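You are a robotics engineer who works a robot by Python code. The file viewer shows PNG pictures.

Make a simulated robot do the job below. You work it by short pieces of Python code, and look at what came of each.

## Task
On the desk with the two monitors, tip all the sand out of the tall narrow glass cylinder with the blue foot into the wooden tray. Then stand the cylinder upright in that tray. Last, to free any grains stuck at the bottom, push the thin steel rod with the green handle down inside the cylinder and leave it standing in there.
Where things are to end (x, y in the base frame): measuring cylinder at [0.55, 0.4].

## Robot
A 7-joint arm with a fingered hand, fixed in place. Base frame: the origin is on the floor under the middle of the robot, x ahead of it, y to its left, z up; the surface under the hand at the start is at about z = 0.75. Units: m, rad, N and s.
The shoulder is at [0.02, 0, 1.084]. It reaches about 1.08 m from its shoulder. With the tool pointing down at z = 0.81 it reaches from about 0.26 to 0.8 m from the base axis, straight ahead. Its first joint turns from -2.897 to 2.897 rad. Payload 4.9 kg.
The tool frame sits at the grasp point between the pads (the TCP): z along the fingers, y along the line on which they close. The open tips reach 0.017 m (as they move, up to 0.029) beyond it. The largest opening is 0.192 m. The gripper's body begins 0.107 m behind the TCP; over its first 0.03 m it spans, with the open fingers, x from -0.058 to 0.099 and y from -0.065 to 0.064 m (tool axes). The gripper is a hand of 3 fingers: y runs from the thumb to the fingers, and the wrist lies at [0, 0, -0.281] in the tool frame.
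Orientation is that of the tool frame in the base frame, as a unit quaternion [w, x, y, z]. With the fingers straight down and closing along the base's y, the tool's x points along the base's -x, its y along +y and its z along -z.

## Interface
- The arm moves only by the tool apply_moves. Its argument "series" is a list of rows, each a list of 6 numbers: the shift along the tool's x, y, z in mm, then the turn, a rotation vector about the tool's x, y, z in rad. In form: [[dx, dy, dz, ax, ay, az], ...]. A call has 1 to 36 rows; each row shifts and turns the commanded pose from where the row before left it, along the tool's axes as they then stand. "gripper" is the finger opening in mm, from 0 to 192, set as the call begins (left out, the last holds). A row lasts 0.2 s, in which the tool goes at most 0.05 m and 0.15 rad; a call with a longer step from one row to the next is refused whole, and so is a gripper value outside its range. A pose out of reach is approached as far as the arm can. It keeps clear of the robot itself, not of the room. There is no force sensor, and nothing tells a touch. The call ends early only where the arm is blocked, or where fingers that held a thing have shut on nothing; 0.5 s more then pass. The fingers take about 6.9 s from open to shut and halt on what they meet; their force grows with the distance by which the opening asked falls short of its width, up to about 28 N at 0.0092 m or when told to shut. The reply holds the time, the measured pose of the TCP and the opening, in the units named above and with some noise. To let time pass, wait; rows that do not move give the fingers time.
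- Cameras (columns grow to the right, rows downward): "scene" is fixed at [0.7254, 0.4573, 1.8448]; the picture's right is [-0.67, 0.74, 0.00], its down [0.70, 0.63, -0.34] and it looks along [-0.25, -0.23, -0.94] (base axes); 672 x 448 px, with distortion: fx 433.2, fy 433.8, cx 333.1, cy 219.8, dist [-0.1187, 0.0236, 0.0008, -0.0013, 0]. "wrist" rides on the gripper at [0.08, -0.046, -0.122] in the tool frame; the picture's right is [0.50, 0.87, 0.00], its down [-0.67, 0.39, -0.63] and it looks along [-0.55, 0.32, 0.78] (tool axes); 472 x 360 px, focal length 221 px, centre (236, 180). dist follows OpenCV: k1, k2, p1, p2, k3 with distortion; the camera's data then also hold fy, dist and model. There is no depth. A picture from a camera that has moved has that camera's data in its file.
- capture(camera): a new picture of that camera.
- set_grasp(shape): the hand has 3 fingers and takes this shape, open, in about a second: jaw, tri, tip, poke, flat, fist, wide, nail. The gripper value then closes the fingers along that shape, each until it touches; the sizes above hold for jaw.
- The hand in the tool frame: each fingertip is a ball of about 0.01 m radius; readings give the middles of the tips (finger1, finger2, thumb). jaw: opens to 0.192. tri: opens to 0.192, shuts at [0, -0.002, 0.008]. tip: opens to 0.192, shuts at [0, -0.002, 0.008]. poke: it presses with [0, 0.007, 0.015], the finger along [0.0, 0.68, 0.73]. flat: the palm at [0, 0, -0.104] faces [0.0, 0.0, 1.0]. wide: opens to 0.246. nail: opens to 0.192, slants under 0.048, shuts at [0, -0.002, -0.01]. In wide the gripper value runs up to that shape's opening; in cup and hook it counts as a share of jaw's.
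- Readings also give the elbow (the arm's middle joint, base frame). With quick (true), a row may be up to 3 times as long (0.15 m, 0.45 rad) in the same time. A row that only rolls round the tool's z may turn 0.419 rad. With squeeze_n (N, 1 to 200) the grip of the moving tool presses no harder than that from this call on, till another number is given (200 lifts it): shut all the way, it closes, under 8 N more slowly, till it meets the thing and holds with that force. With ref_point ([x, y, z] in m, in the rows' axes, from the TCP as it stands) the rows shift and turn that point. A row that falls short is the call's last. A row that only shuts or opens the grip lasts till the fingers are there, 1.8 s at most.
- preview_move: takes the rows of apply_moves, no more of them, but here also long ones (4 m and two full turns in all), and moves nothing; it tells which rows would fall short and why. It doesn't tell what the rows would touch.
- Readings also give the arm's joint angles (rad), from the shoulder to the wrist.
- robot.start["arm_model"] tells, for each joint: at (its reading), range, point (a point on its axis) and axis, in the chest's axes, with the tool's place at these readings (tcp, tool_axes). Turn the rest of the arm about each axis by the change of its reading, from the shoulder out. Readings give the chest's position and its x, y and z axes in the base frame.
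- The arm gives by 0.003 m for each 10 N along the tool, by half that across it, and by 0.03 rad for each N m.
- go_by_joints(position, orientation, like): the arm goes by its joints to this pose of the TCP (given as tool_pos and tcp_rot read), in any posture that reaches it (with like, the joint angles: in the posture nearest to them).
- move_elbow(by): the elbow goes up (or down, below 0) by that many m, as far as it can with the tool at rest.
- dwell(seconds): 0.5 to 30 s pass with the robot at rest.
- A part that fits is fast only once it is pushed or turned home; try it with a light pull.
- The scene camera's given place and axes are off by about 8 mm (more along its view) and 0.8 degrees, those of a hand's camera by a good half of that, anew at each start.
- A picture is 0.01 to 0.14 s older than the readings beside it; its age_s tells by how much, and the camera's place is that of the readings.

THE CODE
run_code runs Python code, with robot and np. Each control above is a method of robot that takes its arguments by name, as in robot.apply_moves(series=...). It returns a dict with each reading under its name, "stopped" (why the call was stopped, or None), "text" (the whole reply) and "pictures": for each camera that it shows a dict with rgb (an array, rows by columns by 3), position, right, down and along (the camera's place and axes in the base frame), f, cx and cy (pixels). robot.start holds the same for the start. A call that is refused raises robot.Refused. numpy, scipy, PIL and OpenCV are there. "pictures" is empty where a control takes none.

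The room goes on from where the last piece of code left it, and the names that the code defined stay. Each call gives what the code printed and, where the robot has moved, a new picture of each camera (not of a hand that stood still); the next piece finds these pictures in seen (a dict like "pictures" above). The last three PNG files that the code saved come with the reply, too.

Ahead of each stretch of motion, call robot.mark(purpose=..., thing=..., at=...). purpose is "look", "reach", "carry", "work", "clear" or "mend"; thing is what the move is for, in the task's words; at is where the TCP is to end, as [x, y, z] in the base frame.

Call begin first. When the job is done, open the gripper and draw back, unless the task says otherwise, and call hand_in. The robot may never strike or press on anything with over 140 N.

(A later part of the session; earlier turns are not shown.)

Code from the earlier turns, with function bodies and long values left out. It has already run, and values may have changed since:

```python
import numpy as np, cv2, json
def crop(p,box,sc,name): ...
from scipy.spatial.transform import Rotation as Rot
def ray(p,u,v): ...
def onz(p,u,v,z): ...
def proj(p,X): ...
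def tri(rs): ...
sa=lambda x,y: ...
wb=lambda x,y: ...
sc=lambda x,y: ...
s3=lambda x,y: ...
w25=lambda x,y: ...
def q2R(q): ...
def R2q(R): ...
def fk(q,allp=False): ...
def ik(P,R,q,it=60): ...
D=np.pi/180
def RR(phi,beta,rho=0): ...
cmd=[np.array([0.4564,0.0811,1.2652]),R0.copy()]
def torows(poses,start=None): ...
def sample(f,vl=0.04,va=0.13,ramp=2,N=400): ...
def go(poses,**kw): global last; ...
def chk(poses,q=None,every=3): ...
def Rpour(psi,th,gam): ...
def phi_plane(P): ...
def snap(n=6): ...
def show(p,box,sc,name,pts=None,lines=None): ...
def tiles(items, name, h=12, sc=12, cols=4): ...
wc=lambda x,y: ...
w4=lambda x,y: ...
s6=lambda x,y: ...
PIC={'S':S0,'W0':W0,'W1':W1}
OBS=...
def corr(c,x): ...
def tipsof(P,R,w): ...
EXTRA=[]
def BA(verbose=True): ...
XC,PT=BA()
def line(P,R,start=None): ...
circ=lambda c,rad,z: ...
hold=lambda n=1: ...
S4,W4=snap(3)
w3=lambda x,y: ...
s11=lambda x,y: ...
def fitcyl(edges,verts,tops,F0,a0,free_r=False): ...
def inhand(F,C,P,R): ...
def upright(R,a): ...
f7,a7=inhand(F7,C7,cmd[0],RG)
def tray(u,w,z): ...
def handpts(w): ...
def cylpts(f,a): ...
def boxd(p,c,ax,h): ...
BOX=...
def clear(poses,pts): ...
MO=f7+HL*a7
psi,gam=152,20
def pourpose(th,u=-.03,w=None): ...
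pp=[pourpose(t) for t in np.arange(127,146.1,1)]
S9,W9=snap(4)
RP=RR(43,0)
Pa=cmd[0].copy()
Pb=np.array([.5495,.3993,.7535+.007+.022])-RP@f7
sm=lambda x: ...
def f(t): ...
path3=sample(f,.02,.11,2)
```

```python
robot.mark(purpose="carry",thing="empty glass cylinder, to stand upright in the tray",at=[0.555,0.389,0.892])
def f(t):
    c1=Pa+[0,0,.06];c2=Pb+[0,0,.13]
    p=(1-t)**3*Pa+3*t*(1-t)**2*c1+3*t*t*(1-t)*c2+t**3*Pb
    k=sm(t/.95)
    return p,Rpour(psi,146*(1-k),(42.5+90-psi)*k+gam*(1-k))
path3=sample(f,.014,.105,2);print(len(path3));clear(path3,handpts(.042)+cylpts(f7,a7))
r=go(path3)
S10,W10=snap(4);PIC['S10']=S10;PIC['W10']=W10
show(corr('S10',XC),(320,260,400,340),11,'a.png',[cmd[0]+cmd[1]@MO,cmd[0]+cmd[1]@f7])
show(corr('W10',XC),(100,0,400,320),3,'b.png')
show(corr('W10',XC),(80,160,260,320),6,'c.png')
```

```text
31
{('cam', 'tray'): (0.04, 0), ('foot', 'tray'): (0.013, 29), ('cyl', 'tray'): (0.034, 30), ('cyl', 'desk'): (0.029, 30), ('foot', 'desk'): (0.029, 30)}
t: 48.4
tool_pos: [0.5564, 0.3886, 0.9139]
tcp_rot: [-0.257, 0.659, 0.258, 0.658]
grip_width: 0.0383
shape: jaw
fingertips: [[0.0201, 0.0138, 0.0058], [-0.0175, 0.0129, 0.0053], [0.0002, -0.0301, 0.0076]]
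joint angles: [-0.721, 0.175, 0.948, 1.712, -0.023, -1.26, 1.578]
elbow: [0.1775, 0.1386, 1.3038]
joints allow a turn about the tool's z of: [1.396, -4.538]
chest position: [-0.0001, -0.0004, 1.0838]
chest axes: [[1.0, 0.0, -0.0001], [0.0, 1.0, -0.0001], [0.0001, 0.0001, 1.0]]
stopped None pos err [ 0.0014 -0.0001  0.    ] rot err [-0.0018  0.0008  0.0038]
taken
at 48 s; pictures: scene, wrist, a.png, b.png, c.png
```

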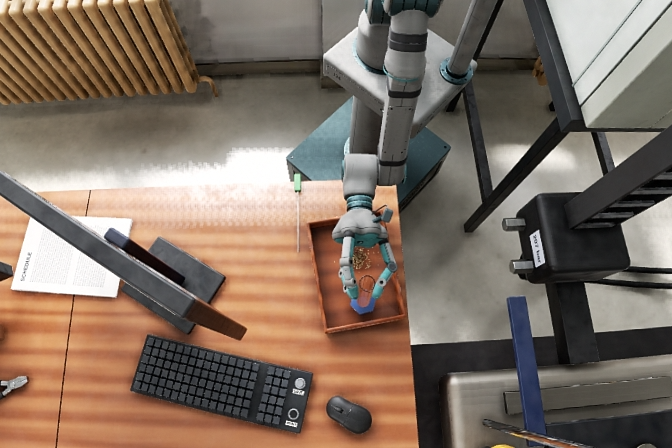

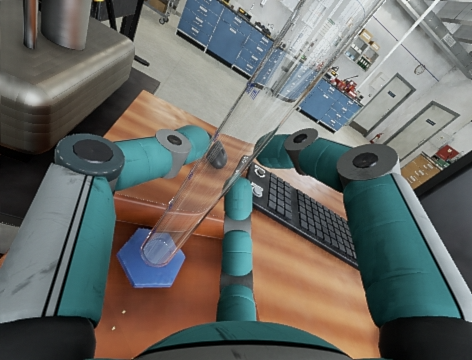

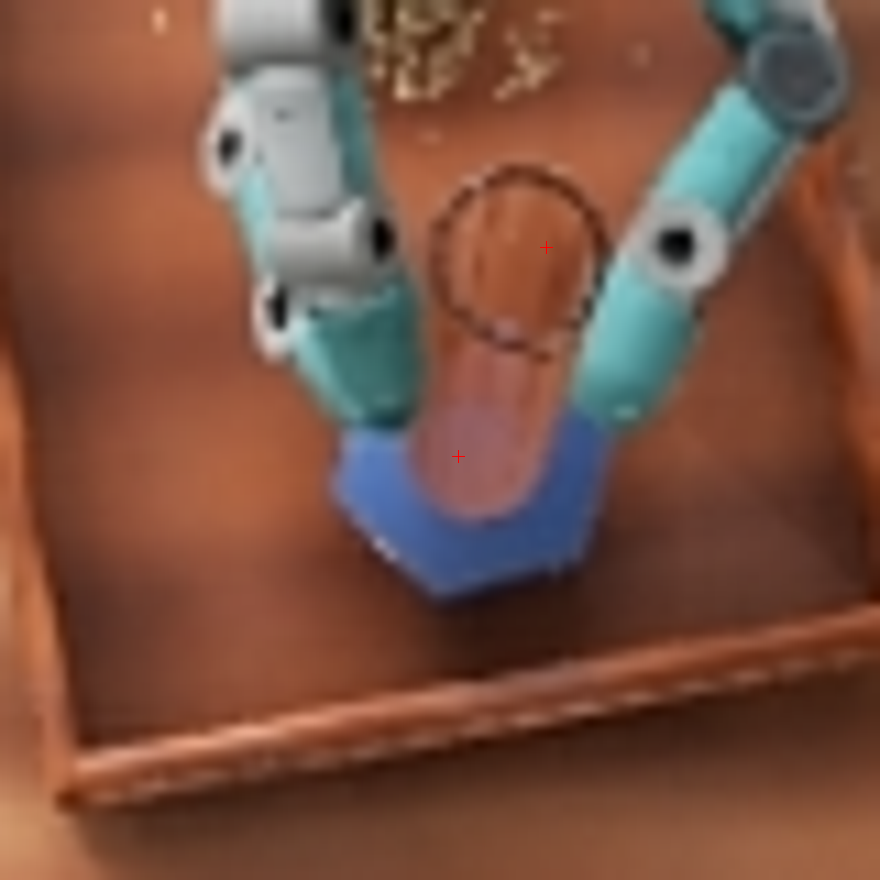

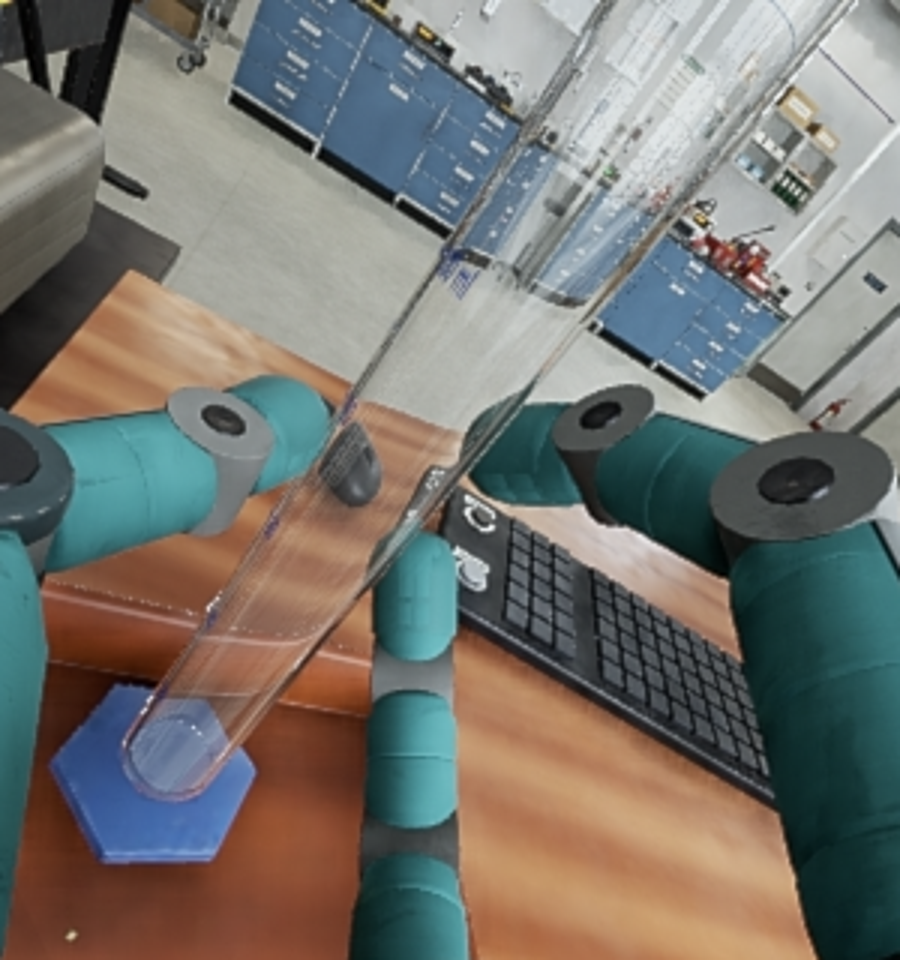

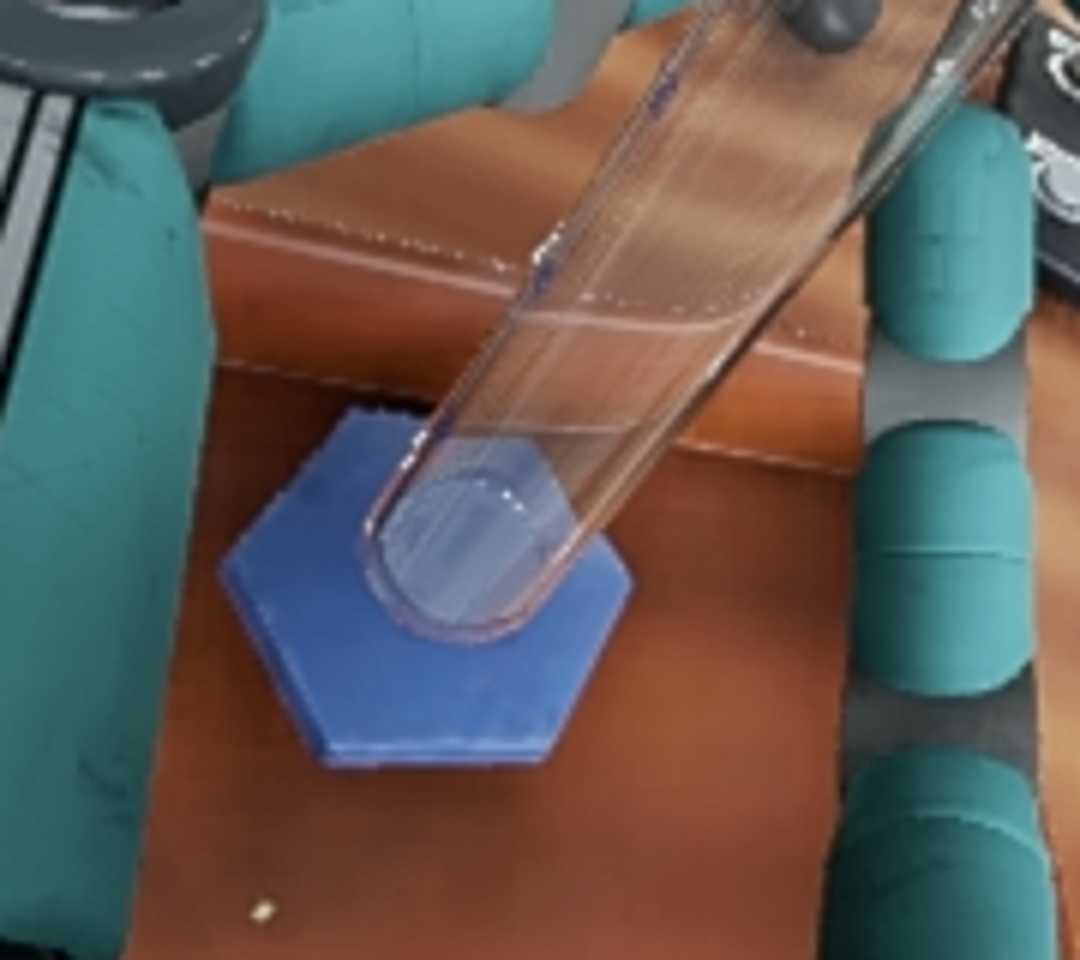

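```python
PIC['S9']=S9
OBS['deskfar'].update(W10=w3(132,268),W2=w3(18,302),W7=w3(24,346))
OBS['btn2'].update(W10=w3(478,514),W2=w3(493,636))
OBS['btn'].update(W2=w3(487,742))
OBS['kb2'].update(W2=w3(460,581))
OBS['hexA'].update(W2=w3(165,879));OBS['hexB'].update(W2=w3(259,838))
OBS['tray4'].update(W8=w3(316,332))
OBS['g1']={'W10':wc(263,911),'S9':(364.9,284.5)};OBS['g2']={'W10':(112.8,327.6),'S9':(366.0,278.9)}
FL=[('W1',wc(40,586)),('W1',wc(810,640)),('W10',wc(220,362)),('W10',wc(850,471)),('W8',w3(234,20)),('W8',w3(238,300))]
def exfloor(C,X,x):
    a=X['tray3']-X['tray4'];a[2]=0;e=[]
    for c,uv in FL:
        o,d=ray(C[c],*uv);n=np.cross(d,a);n/=np.linalg.norm(n);e.append(n@(X['floor4']-o)/.0008)
    return e
EXTRA[:]=[exfloor]
tiles([(k+' '+c,PIC[c],*uv) for k,o in OBS.items() for c,uv in o.items() if c in('W10','W2','W7','W8','S9')]+[(c,PIC[c],*uv) for c,uv in FL[4:]],'a.png',h=10,sc=12)
XC,PT=BA()
s11b=lambda x,y:(320+x/11-.5,260+y/11-.5)
F10,C10=fitcyl([('W10',w3(*u)) for u in [(600,0),(500,160),(412,300),(272,512),(170,672),(858,5),(690,197),(540,378),(358,600),(232,757)]],
 [('W10',wc(*u)) for u in [(352,406),(224,566),(328,753),(548,752),(634,578)]]+[('S10',s11b(*u)) for u in [(328,492),(440,600),(582,560)]],[('S10',s11b(522,262))],[.55,.40,.78],[0,0,1])
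f10,a10=inhand(F10,C10,cmd[0],cmd[1])
F3,C3=fitcyl([('W3',w3(*u)) for u in [(570,0),(480,150),(395,300),(245,575),(160,715),(827,5),(660,215),(510,412),(370,595),(250,752)]],
 [('W3',w3(*u)) for u in [(103,720),(52,812),(120,895),(222,879),(252,785)]]+[('S3',s11(*u)) for u in [(408,400),(378,710),(252,610)]],[('S3',s11(468,515))],[.66,.48,.757],[0,0,1])
```

```text
cost 27.081516713059493 166 scene [-0.0004 -0.0006  0.0073 -0.0046  0.0023 -0.0142] wrist [-0.0017  0.0016  0.0011  0.0048  0.0107 -0.0086] [0.0005 0.0014 0.0019 0.0024 0.0013 0.0022]
cyl [0.668  0.4823 1.0049 0.0146] [0.0014 0.001  0.0033 0.0003]
btn [0.7908 0.4218 0.7658] 0.0018 {'S': [-0.1, 0.4], 'W0': [-0.2, -0.3], 'W1': [-0.2, -0.1], 'W2': [0.0, 0.2]}
btn2 [0.8509 0.4591 0.7667] 0.0019 {'S': [0.1, 0.6], 'W0': [0.1, 0.3], 'W1': [-0.6, -0.1], 'W10': [0.1, 2.2], 'W2': [0.1, 0.3]}
kb [0.7515 0.4258 0.7643] 0.002 {'S': [-0.2, -0.6], 'W0': [0.2, -0.1], 'W1': [0.1, -0.5]}
kb2 [0.8689 0.4974 0.764 ] 0.0019 {'S': [-0.1, -0.6], 'W0': [-0.0, 0.2], 'W1': [0.0, -0.2], 'W2': [0.0, -0.3]}
hexA [0.6463 0.4581 0.7559] 0.0021 {'S': [0.4, 0.4], 'W1': [-0.2, -0.1], 'W2': [0.3, 0.3]}
hexB [0.6795 0.4512 0.7554] 0.0021 {'S': [0.3, -0.2], 'W1': [-0.0, -0.1], 'W2': [0.1, -0.1]}
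hexC [0.7012 0.4769 0.7561] 0.0021 {'S': [0.4, 0.2], 'W1': [0.2, 0.4]}
deskfar [0.7493 0.7655 0.7513] 0.0046 {'W0': [0.0, -0.4], 'W1': [0.0, -0.1], 'W10': [0.1, 0.5], 'W2': [0.4, -0.0], 'W7': [-0.4, -0.3]}
tray1 [0.4965 0.1622 0.7947] 0.0017 {'S': [-0.7, 0.0], 'W0': [0.7, -0.1]}
tray2 [0.3389 0.2816 0.7948] 0.0017 {'S': [-0.2, 0.2], 'W0': [0.1, -0.1]}
tray3 [0.5058 0.5017 0.795 ] 0.0017 {'S': [0.0, 0.3], 'W0': [-0.1, -0.4]}
tray4 [0.663  0.3841 0.7944] 0.0011 {'S': [0.3, -0.3], 'W0': [-0.1, 0.2], 'W8': [0.1, 0.1]}
rodtip [0.5618 0.1944 0.7588] 0.0035 {'S': [0.1, -0.0], 'W0': [-0.1, 0.0]}
base1 [0.7361 0.1019 0.7609] 0.0036 {'S': [0.2, 0.0], 'W0': [-0.2, 0.1]}
monbot [0.7805 0.2591 0.8644] 0.0028 {'S': [-0.1, -0.0], 'W0': [0.2, -0.0]}
floor4 [0.6544 0.3829 0.7575] 0.0013 {'W0': [0.1, -0.2], 'W1': [0.1, -0.3]}
lab2 [0.869  0.4693 0.765 ] 0.0019 {'S': [-0.2, -0.2], 'W0': [-0.0, 0.2], 'W1': [-0.2, -0.1]}
g1 [0.509  0.3769 0.757 ] 0.0032 {'W10': [-0.1, -0.1], 'S9': [-0.3, -0.1]}
g2 [0.4964 0.3703 0.7589] 0.0034 {'W10': [0.0, 0.0], 'S9': [0.0, 0.0]}
S [-0.4  0.1]
S [-0.3 -1. ]
S1 [ 0.6 -1.5]
S1 [-1.   0.1]
W1 [-0.8  0.2]
W0 [ 0.  -2.2]
cost 7.4 foot [0.5466 0.4023 0.7819] axis [ 0.0448 -0.0137  0.9989] r [0.0151 0.0336]
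in hand foot [-0.132  -0.0157  0.003 ] axis [0.9989 0.0404 0.0238] at x=0 [ 0.     -0.0104  0.0062]
cost 12.4 foot [0.6618 0.4824 0.7521] axis [-0.0033  0.0022  1.    ] r [0.0147 0.0333]
at 48 s; pictures: a.png
```

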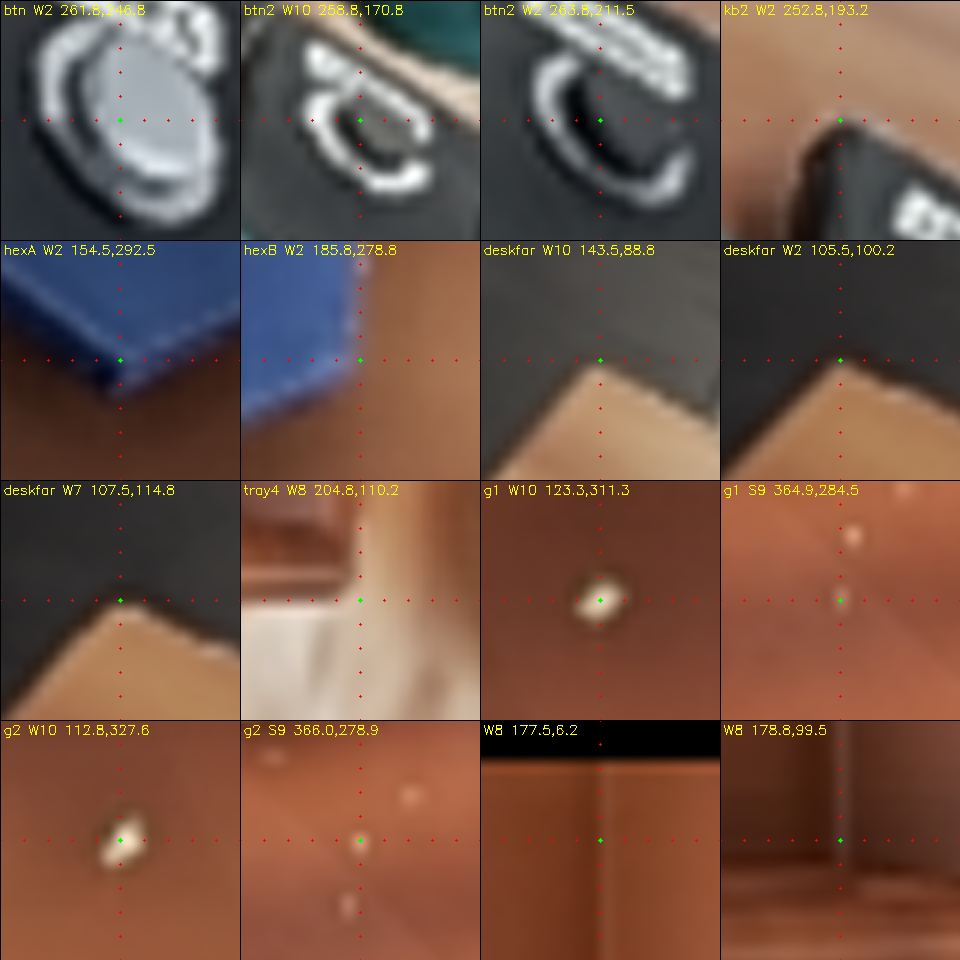

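```python
Ru=upright(cmd[1],a10);Pu=np.array([0.55,0.40,0.7521+.0065])-Ru@f10;print(Pu)
Pu[2]=0.892
r=go(sample(line(Pu,Ru),0.006,0.03))
S11,W11=snap(3);PIC['S11']=S11;PIC['W11']=W11
show(corr('S11',XC),(320,260,400,340),11,'a.png',[[.55,.4,.76],[.55,.4,1.008]])
show(corr('W11',XC),(80,160,260,320),6,'c.png')
```

```text
[0.5525 0.3882 0.891 ]
t: 49.8
tool_pos: [0.5532, 0.3891, 0.8944]
tcp_rot: [-0.246, 0.643, 0.267, 0.674]
grip_width: 0.0381
shape: jaw
fingertips: [[0.0201, 0.0138, 0.0058], [-0.0176, 0.0127, 0.0051], [0.0002, -0.0301, 0.0076]]
joint angles: [-0.724, 0.248, 0.979, 1.653, -0.021, -1.339, 1.534]
elbow: [0.1925, 0.1547, 1.2826]
joints allow a turn about the tool's z of: [1.396, -4.538]
chest position: [-0.0002, -0.0004, 1.0838]
chest axes: [[1.0, 0.0, 0.0], [0.0, 1.0, 0.0], [0.0, 0.0, 1.0]]
stopped None pos err [0.0007 0.0009 0.0024] rot err [ 0.0019 -0.0068  0.0012]
taken
at 50 s; pictures: scene, wrist, a.png, c.png
```

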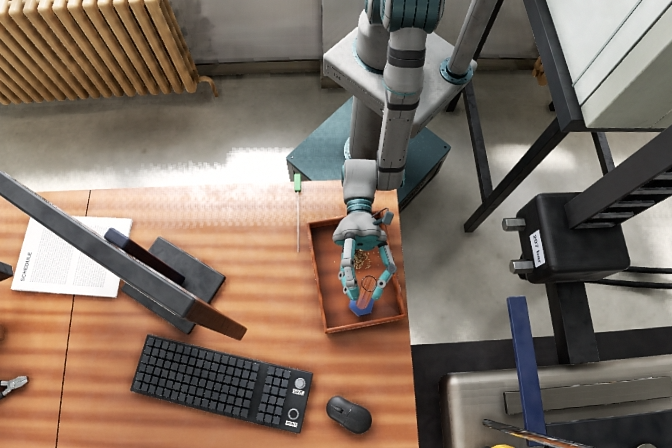

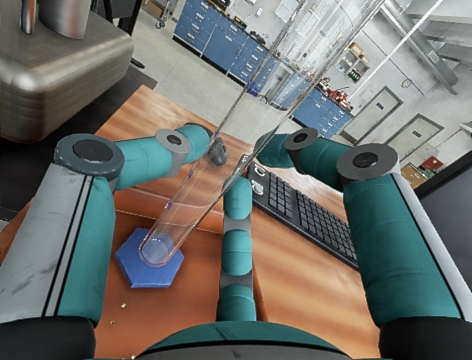

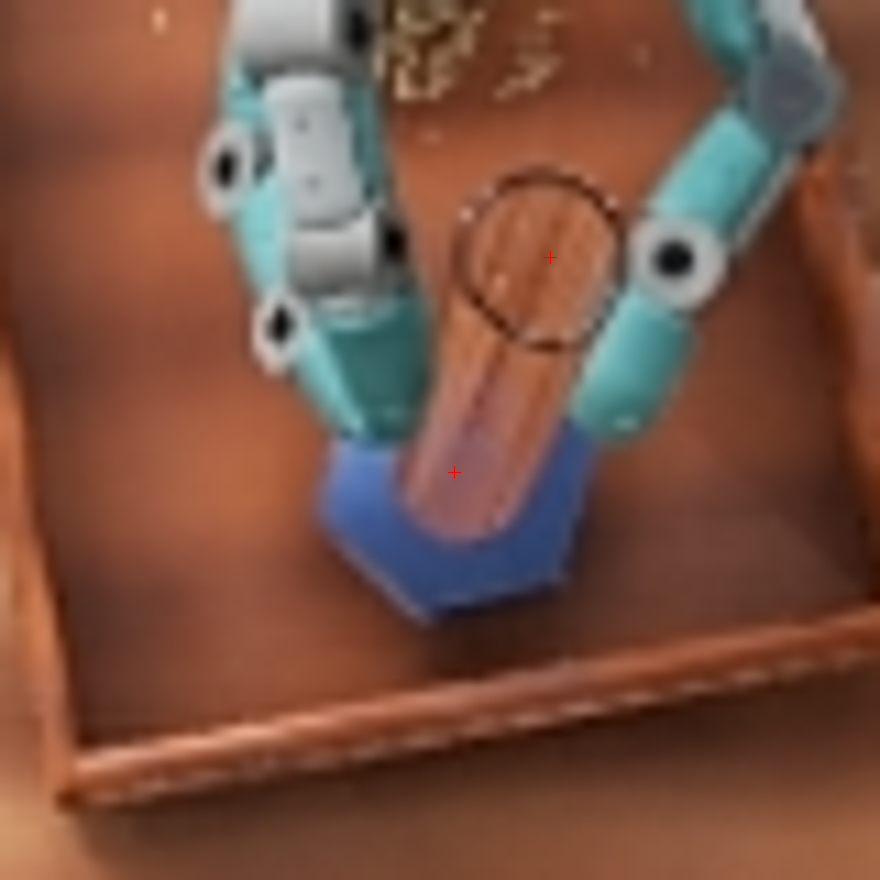

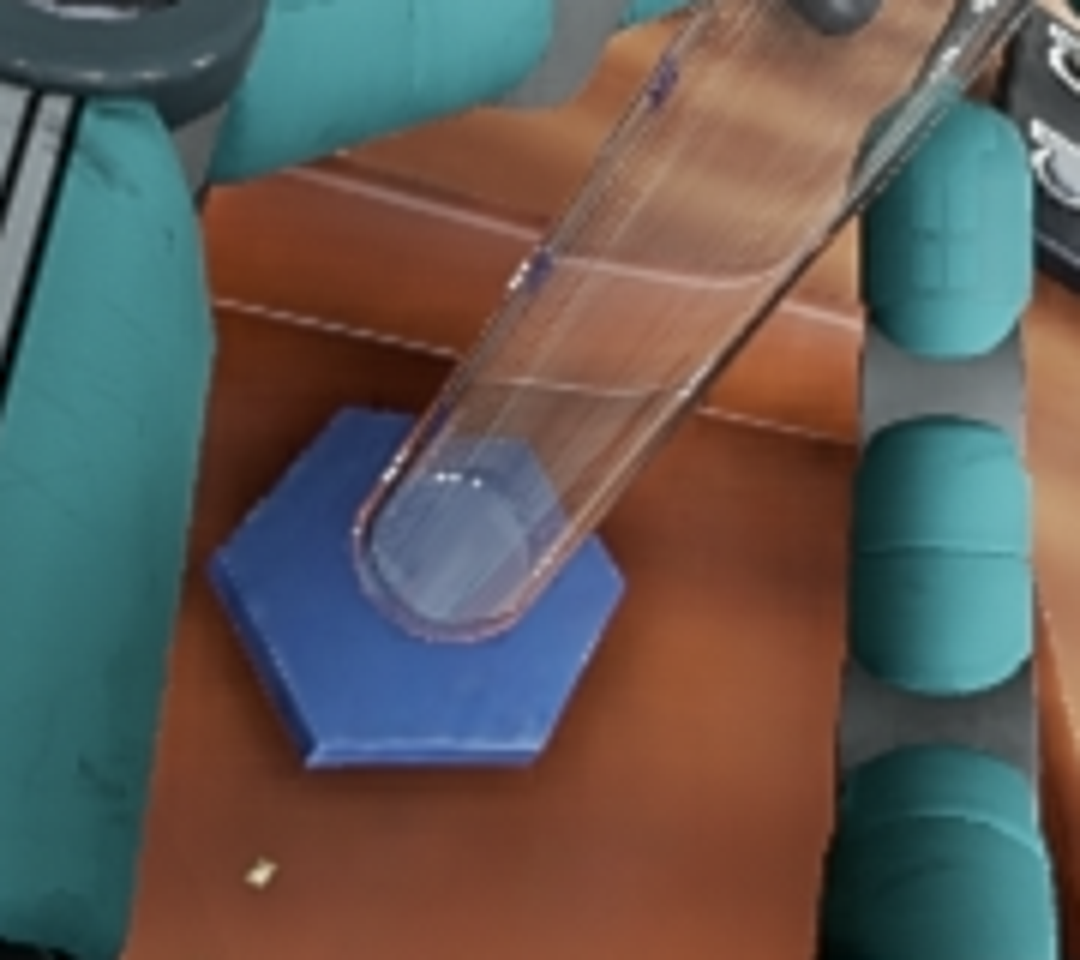

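```python
robot.mark(purpose="clear",thing="glass cylinder standing in the tray",at=[0.51,0.34,0.90])
r=go(hold(1),gripper=72)
Sc=corr('S',XC);Wc=corr('W0',XC)
s22=lambda x,y:(280+x/22-.5,165+y/22-.5);w18=lambda x,y:(215+x/18-.5,5+y/18-.5)
for z in (.762,.766,.77):
    print(z,[onz(Sc,*s22(*u),z)[:2].round(4).tolist() for u in [(308,185),(452,182),(315,552),(455,550)]],[onz(Wc,*w18(*u),z)[:2].round(4).tolist() for u in [(212,222),(340,190),(305,650),(428,622)]])
HE=onz(Sc,*s22(380,184),.766);RD=PT['rodtip']-HE;RD[2]=0;print(np.linalg.norm(RD));RD/=np.linalg.norm(RD);AZ=np.arctan2(RD[1],RD[0])/D;print(HE,AZ,'edge',(onz(Sc,*s22(380,358),.75)-HE)@RD)
Ph=np.r_[(HE+.0105*RD)[:2],.83];Pa,Ra=[x.copy() for x in cmd]
rho1=phi_plane(Ph)-(AZ-30)
dv=Rot.from_matrix(RR(phi_plane(Pa),0).T@Ra).as_rotvec()
def f(t):
    c1=Pa-.11*Ra[:,2]+[0,0,.01];c2=Ph+[.02,.05,.09]
    p=(1-t)**3*Pa+3*t*(1-t)**2*c1+3*t*t*(1-t)*c2+t**3*Ph
    k=sm(t)
    return p,RR(phi_plane(p),90*k,rho1*k)@Rot.from_rotvec(dv*(1-sm(t*3))).as_matrix()
path4=sample(f,.03,.12,3);print(len(path4));chk(path4)
BOX.append(('cylinder',np.array([.55,.4,.885]),np.array([[.737,.676,0],[-.676,.737,0],[0,0,1]]),np.array([.015,.015,.13])))
clear(path4,handpts(.072));print(robot.preview_move(series=torows(path4))['text'])
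S12,W12=snap(3);PIC['S12']=S12;PIC['W12']=W12
show(corr('S12',XC),(320,260,400,340),11,'a.png',[[.55,.4,.76],[.55,.4,1.012]])
show(corr('W12',XC),(100,0,400,320),3,'b.png')
```

```text
t: 51.1
tool_pos: [0.5537, 0.3875, 0.8925]
tcp_rot: [-0.247, 0.645, 0.269, 0.672]
grip_width: 0.0729
shape: jaw
fingertips: [[0.0391, 0.0219, 0.0072], [-0.0396, 0.0227, 0.0072], [0.0009, -0.046, 0.0081]]
joint angles: [-0.723, 0.25, 0.981, 1.653, -0.021, -1.337, 1.532]
elbow: [0.1857, 0.155, 1.2807]
joints allow a turn about the tool's z of: [1.396, -4.538]
chest position: [-0.0002, -0.0004, 1.0838]
chest axes: [[1.0, 0.0, 0.0], [0.0, 1.0, -0.0001], [0.0, 0.0001, 1.0]]
stopped None pos err [ 0.0012 -0.0007  0.0005] rot err [-0.0016 -0.002   0.005 ]
0.762 [[0.4117, 0.0303], [0.3992, 0.0432], [0.4466, 0.066], [0.4347, 0.0784]] [[0.4133, 0.0334], [0.4022, 0.0457], [0.4473, 0.0668], [0.4361, 0.0793]]
0.766 [[0.4128, 0.0319], [0.4004, 0.0448], [0.4476, 0.0674], [0.4357, 0.0798]] [[0.4131, 0.0335], [0.4021, 0.0457], [0.4468, 0.0666], [0.4358, 0.079]]
0.77 [[0.414, 0.0335], [0.4016, 0.0463], [0.4486, 0.0689], [0.4368, 0.0812]] [[0.4129, 0.0335], [0.4019, 0.0456], [0.4464, 0.0664], [0.4354, 0.0787]]
0.22003942882853259
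[0.4066 0.0384 0.766 ] 45.15883062126223 edge 0.016349013596713726
19
0 [0.547 0.383 0.892] wrist [0.34  0.193 0.887] [-0.73  0.23  0.99  1.68 -0.01 -1.35  1.53] 0.0
3 [0.509 0.33  0.897] wrist [0.299 0.148 0.939] [-0.71 -0.    0.95  1.96 -0.01 -1.18  1.56] 0.0
6 [0.479 0.261 0.899] wrist [0.281 0.112 1.032] [-0.65 -0.27  0.74  2.26  0.   -0.66  1.58] 0.0
9 [0.458 0.2   0.897] wrist [0.299 0.097 1.105] [-0.57 -0.36  0.55  2.33  0.   -0.11  1.58] 0.0
12 [0.441 0.14  0.888] wrist [0.343 0.089 1.146] [-0.48 -0.3   0.45  2.25 -0.    0.34  1.59] 0.0
15 [0.423 0.075 0.861] wrist [0.402 0.067 1.141] [-0.35 -0.12  0.42  2.1   0.    0.66  1.59] 0.0
18 [0.414 0.046 0.83 ] wrist [0.414 0.046 1.111] [-0.29 -0.05  0.45  2.07 -0.    0.67  1.6 ] 0.0
{('f0', 'cylinder'): (0.004, 0), ('f1', 'cylinder'): (0.008, 0), ('f2', 'cylinder'): (0.007, 1), ('wrist', 'tray'): (0.04, 0), ('f1', 'tray'): (0.049, 4)}
every row is in reach
fingertips at the last pose, as now bent (base frame): [[0.459, 0.034, 0.823], [0.384, 0.013, 0.823], [0.403, 0.09, 0.822]]
taken
at 51 s; pictures: scene, wrist, a.png, b.png
```

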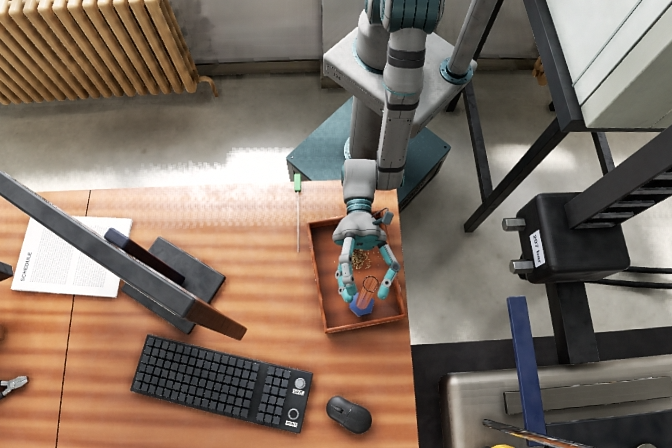

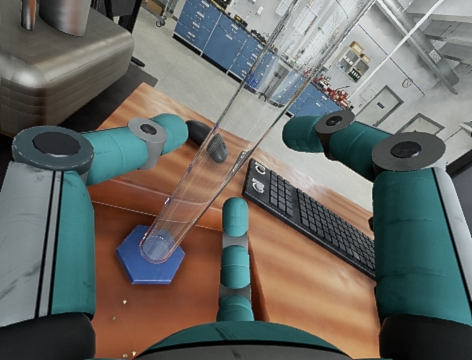

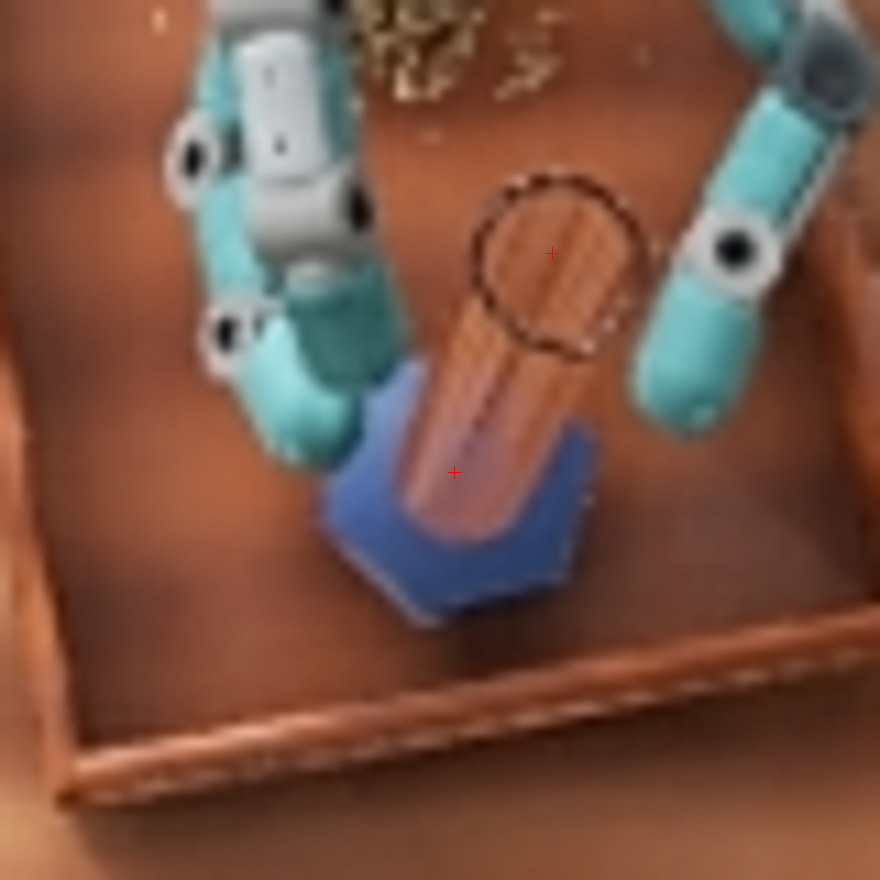

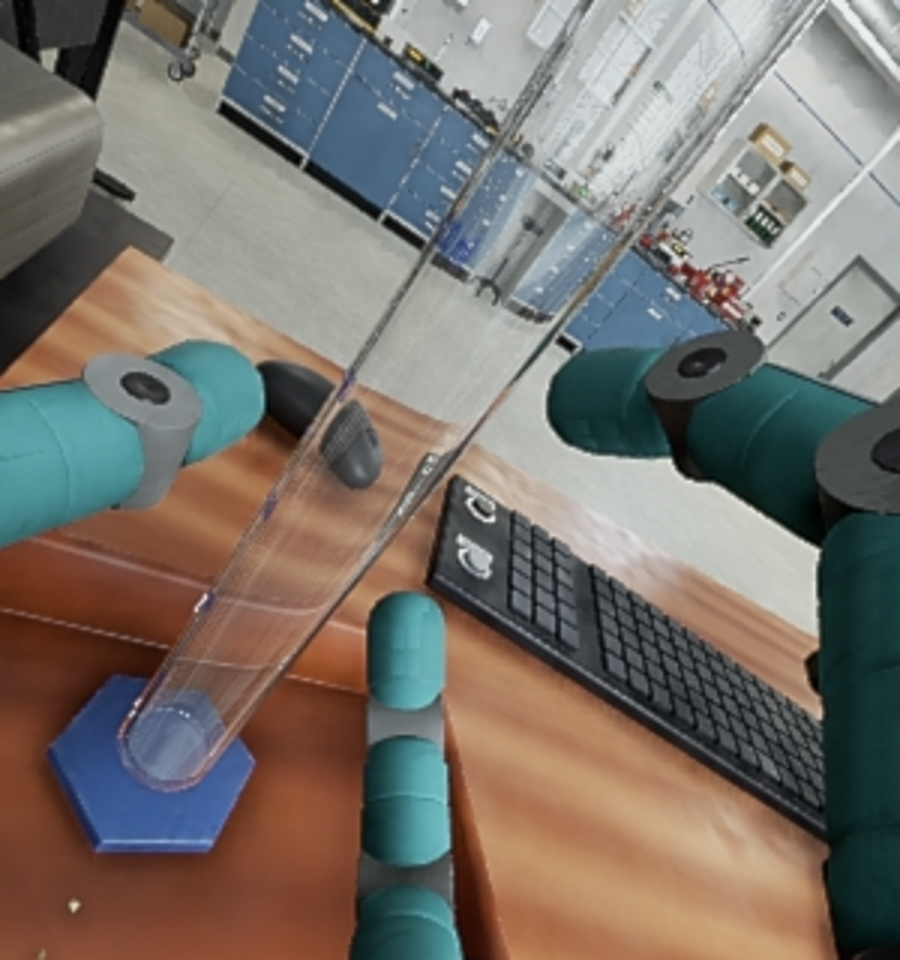

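```python
from math import comb
def bez(pts,t):
    n=len(pts)-1;return sum(comb(n,i)*t**i*(1-t)**(n-i)*np.array(p) for i,p in enumerate(pts))
def f(t):
    p=bez([Pa,Pa-.05*Ra[:,2]+[0,0,.005],Pa-.11*Ra[:,2]+[0,0,.02],Ph+[.02,.05,.08],Ph],t)
    k=sm(np.linalg.norm(p-Pa)/np.linalg.norm(Ph-Pa))
    return p,RR(phi_plane(p),90*k,rho1*k)@Rot.from_rotvec(dv*(1-sm(t*3))).as_matrix()
Ph[2]=.82
path4=sample(f,.03,.12,3);print(len(path4));clear(path4,handpts(.072))
pv=robot.preview_move(series=torows(path4))['text'];print(pv);assert pv.startswith('every')
robot.mark(purpose="reach",thing="steel rod with the green handle",at=[float(Ph[0]),float(Ph[1]),0.77])
r=go(path4)
S13,W13=snap(6);PIC['S13']=S13;PIC['W13']=W13
show(corr('S13',XC),(260,160,420,340),5,'a.png')
show(corr('W13',XC),(156,30,316,240),5,'b.png',[HE,HE+.05*RD])
```

```text
20
{('f0', 'cylinder'): (0.004, 0), ('f1', 'cylinder'): (0.007, 0), ('f2', 'cylinder'): (0.008, 1), ('wrist', 'tray'): (0.04, 0), ('f1', 'tray'): (0.048, 5), ('f0', 'desk'): (0.049, 19), ('f1', 'desk'): (0.049, 19), ('f2', 'desk'): (0.049, 19)}
every row is in reach
fingertips at the last pose, as now bent (base frame): [[0.459, 0.034, 0.814], [0.384, 0.013, 0.814], [0.403, 0.09, 0.813]]
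t: 55.6
tool_pos: [0.4153, 0.0444, 0.8208]
tcp_rot: [-0.001, 0.991, 0.134, -0.003]
grip_width: 0.0723
shape: jaw
fingertips: [[0.0391, 0.0219, 0.0072], [-0.0396, 0.0227, 0.0072], [0.0009, -0.046, 0.0081]]
joint angles: [-0.286, -0.038, 0.475, 2.051, 0.0, 0.658, 1.587]
elbow: [0.1169, 0.033, 1.4148]
joints allow a turn about the tool's z of: [1.396, -4.538]
chest position: [-0.0002, -0.0005, 1.0838]
chest axes: [[1.0, 0.0, 0.0], [0.0, 1.0, 0.0], [0.0, 0.0, 1.0]]
stopped None pos err [ 0.0012 -0.0014  0.0008] rot err [0.0012 0.0062 0.0042]
taken
at 56 s; pictures: scene, wrist, a.png, b.png
```

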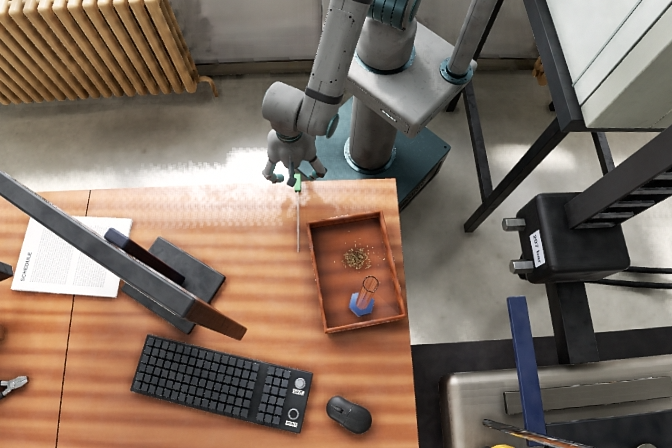

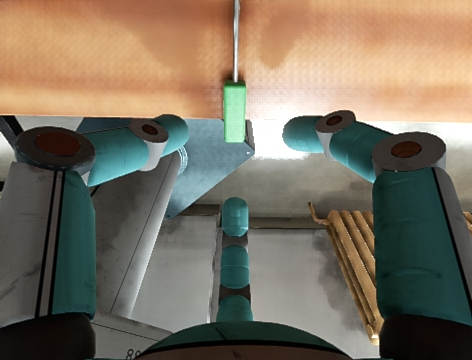

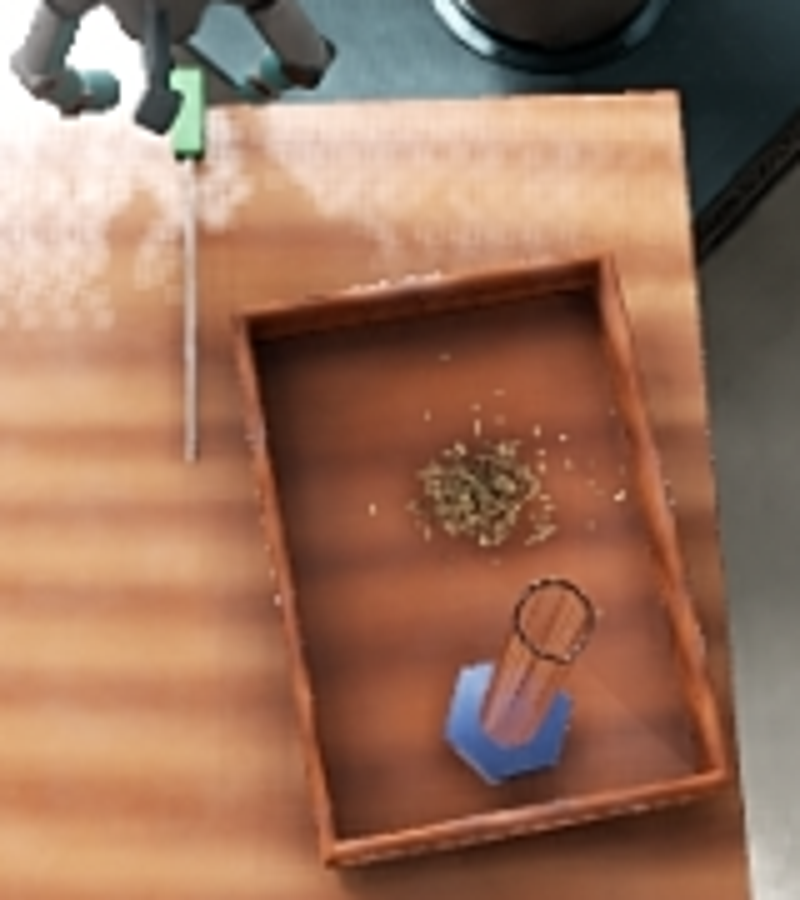

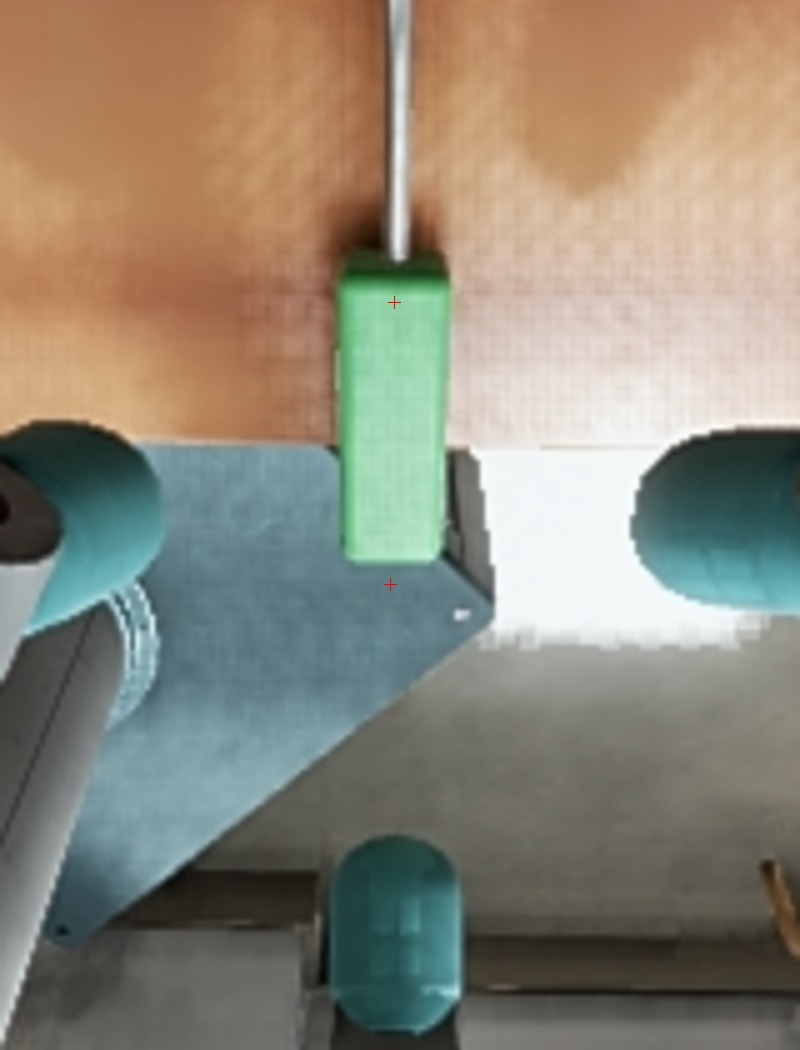

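```python
w5=lambda x,y:(156+x/5-.5,30+y/5-.5)
print(seen['wrist']['position'],W13['position'],seen['wrist']['along'],W13['along'])
Rm=q2R(r['tcp_rot']);print(Rm.T@(W13['position']-r['tool_pos']),Rm.T@W13['along'],cmd[1].T@(W13['position']-cmd[0]),cmd[1].T@W13['along'])
OBS['scr1']={'S':(291.2,156.2),'W13':w5(462,612)};OBS['scr2']={'S':(444.5,146.2),'W13':w5(62,930)}
OBS['hend']={'S':s22(380,184),'W0':w18(276,206),'W13':w5(392,563)}
OBS['hfront']={'S':s22(385,551),'W0':w18(366,636),'W13':w5(396,280)}
OBS['btn2']['W10']=(259,171.8)
XC2,PT2=BA()
T13=tipsof(np.array(r['tool_pos']),Rm,.072)
def ballring(p,c,rad=.01):
    d=c-p['position'];d/=np.linalg.norm(d);e1=np.cross(d,[.2,.3,.9]);e1/=np.linalg.norm(e1);e2=np.cross(d,e1)
    return [c+rad*(np.cos(a)*e1+np.sin(a)*e2) for a in np.linspace(0,2*np.pi,30)]
p=corr('W13',XC2)
show(p,(130,70,340,250),5,'a.png',T13,[ballring(p,c) for c in T13])
tiles([(k+' '+c,PIC[c],*uv) for k in ('scr1','scr2','hend','hfront') for c,uv in OBS[k].items()],'b.png',h=10)
for z in (.75,.758,.766): print(z,[np.round([(onz(p,*w5(*u),z)-HE)@RD,np.cross(RD,onz(p,*w5(*u),z)-HE)[2]],4).tolist() for u in [(339,282),(452,282),(342,560),(442,560),(396,251),(398,262),(388,150),(412,150),(300,446),(401,0)]])
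show(W4,(310,0,410,70),10,'c.png')
```

```text
[0.482  0.1125 0.9423] [0.482  0.1125 0.9423] [-0.4449 -0.4508 -0.7738] [-0.4449 -0.4508 -0.7738]
[ 0.0817 -0.0483 -0.1218] [-0.5442  0.3186  0.776 ] [ 0.083  -0.0466 -0.1223] [-0.5473  0.3188  0.7738]
cost 276.2710151829914 186 scene [-0.0016 -0.0017  0.0087 -0.0068  0.0028 -0.0146] wrist [-0.0017  0.0023  0.0031  0.0055  0.0106 -0.008 ] [0.0005 0.0013 0.0013 0.0024 0.0012 0.0016]
cyl [0.6688 0.4821 1.0044 0.0145] [0.0013 0.001  0.0033 0.0003]
btn [0.7918 0.4221 0.7646] 0.0015 {'S': [-0.1, 0.4], 'W0': [-0.2, -0.3], 'W1': [-0.2, -0.1], 'W2': [0.0, 0.2]}
btn2 [0.852  0.4593 0.7655] 0.0016 {'S': [0.0, 0.6], 'W0': [0.0, 0.2], 'W1': [-0.6, -0.1], 'W10': [-0.1, 1.2], 'W2': [0.2, 0.3]}
kb [0.7525 0.4261 0.7632] 0.0017 {'S': [-0.2, -0.6], 'W0': [0.2, -0.1], 'W1': [0.1, -0.5]}
kb2 [0.8699 0.4976 0.7628] 0.0016 {'S': [-0.1, -0.6], 'W0': [-0.0, 0.2], 'W1': [0.0, -0.2], 'W2': [0.0, -0.3]}
hexA [0.6475 0.4583 0.7548] 0.0018 {'S': [0.3, 0.4], 'W1': [-0.2, -0.2], 'W2': [0.3, 0.4]}
hexB [0.6807 0.4514 0.7542] 0.0018 {'S': [0.2, -0.1], 'W1': [-0.0, -0.2], 'W2': [0.1, -0.0]}
hexC [0.7022 0.4771 0.755 ] 0.0018 {'S': [0.4, 0.2], 'W1': [0.2, 0.4]}
deskfar [0.7507 0.7659 0.7501] 0.0043 {'W0': [-0.0, -0.4], 'W1': [0.0, -0.1], 'W10': [0.1, 0.5], 'W2': [0.4, -0.0], 'W7': [-0.4, -0.3]}
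tray1 [0.4976 0.1628 0.7944] 0.0016 {'S': [-0.7, -0.0], 'W0': [0.6, -0.0]}
tray2 [0.3403 0.282  0.7946] 0.0016 {'S': [-0.1, 0.1], 'W0': [0.1, -0.1]}
tray3 [0.507  0.5018 0.7948] 0.0017 {'S': [0.0, 0.3], 'W0': [-0.0, -0.4]}
tray4 [0.6642 0.3841 0.7942] 0.001 {'S': [0.2, -0.3], 'W0': [-0.2, 0.3], 'W8': [0.0, 0.0]}
rodtip [0.5629 0.1949 0.758 ] 0.0034 {'S': [0.1, -0.0], 'W0': [-0.1, 0.0]}
base1 [0.7371 0.1024 0.7598] 0.0035 {'S': [0.2, 0.0], 'W0': [-0.3, 0.1]}
monbot [0.7813 0.2593 0.8637] 0.0028 {'S': [-0.1, -0.0], 'W0': [0.1, -0.0]}
floor4 [0.6545 0.3831 0.7578] 0.0012 {'W0': [0.3, -0.3], 'W1': [0.2, -0.3]}
lab2 [0.87   0.4695 0.7638] 0.0015 {'S': [-0.2, -0.2], 'W0': [-0.1, 0.2], 'W1': [-0.2, -0.2]}
g1 [0.5101 0.3771 0.7564] 0.0031 {'W10': [-0.1, -0.1], 'S9': [-0.3, -0.1]}
g2 [0.4976 0.3705 0.7583] 0.0033 {'W10': [0.0, 0.0], 'S9': [0.0, 0.0]}
scr1 [ 0.2311 -0.211   0.2924] 0.0514 {'S': [0.2, -0.0], 'W13': [0.2, 0.0]}
scr2 [0.3142 0.0375 0.7923] 0.0067 {'S': [-124.7, -0.7], 'W13': [-0.2, -0.2]}
hend [0.4087 0.0402 0.7652] 0.0028 {'S': [0.1, 0.4], 'W0': [-0.1, -0.0], 'W13': [-0.0, 0.1]}
hfront [0.4426 0.0741 0.7619] 0.0042 {'S': [0.2, 0.4], 'W0': [0.2, 0.1], 'W13': [0.1, 0.1]}
S [ 0.1 -0.6]
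S [ 0.  -1.5]
S1 [ 0.9 -1.8]
S1 [-0.6 -0.3]
W1 [-0.7  0. ]
W0 [ 0.1 -2.1]
0.75 [[0.0469, 0.0092], [0.0472, -0.0096], [-0.0052, 0.0095], [-0.0049, -0.0101], [0.0519, -0.0002], [0.0502, -0.0006], [0.0666, 0.0013], [0.0667, -0.0025], [0.0181, 0.0168], [0.0859, -0.0004]]
0.758 [[0.0492, 0.0088], [0.0495, -0.0092], [-0.0007, 0.0091], [-0.0004, -0.0096], [0.054, -0.0002], [0.0524, -0.0005], [0.0681, 0.0012], [0.0681, -0.0023], [0.0216, 0.0161], [0.0866, -0.0004]]
0.766 [[0.0515, 0.0085], [0.0518, -0.0087], [0.0037, 0.0087], [0.004, -0.0092], [0.0561, -0.0001], [0.0545, -0.0005], [0.0696, 0.0012], [0.0696, -0.0022], [0.0251, 0.0154], [0.0873, -0.0003]]
at 56 s; pictures: a.png, b.png, c.png
```

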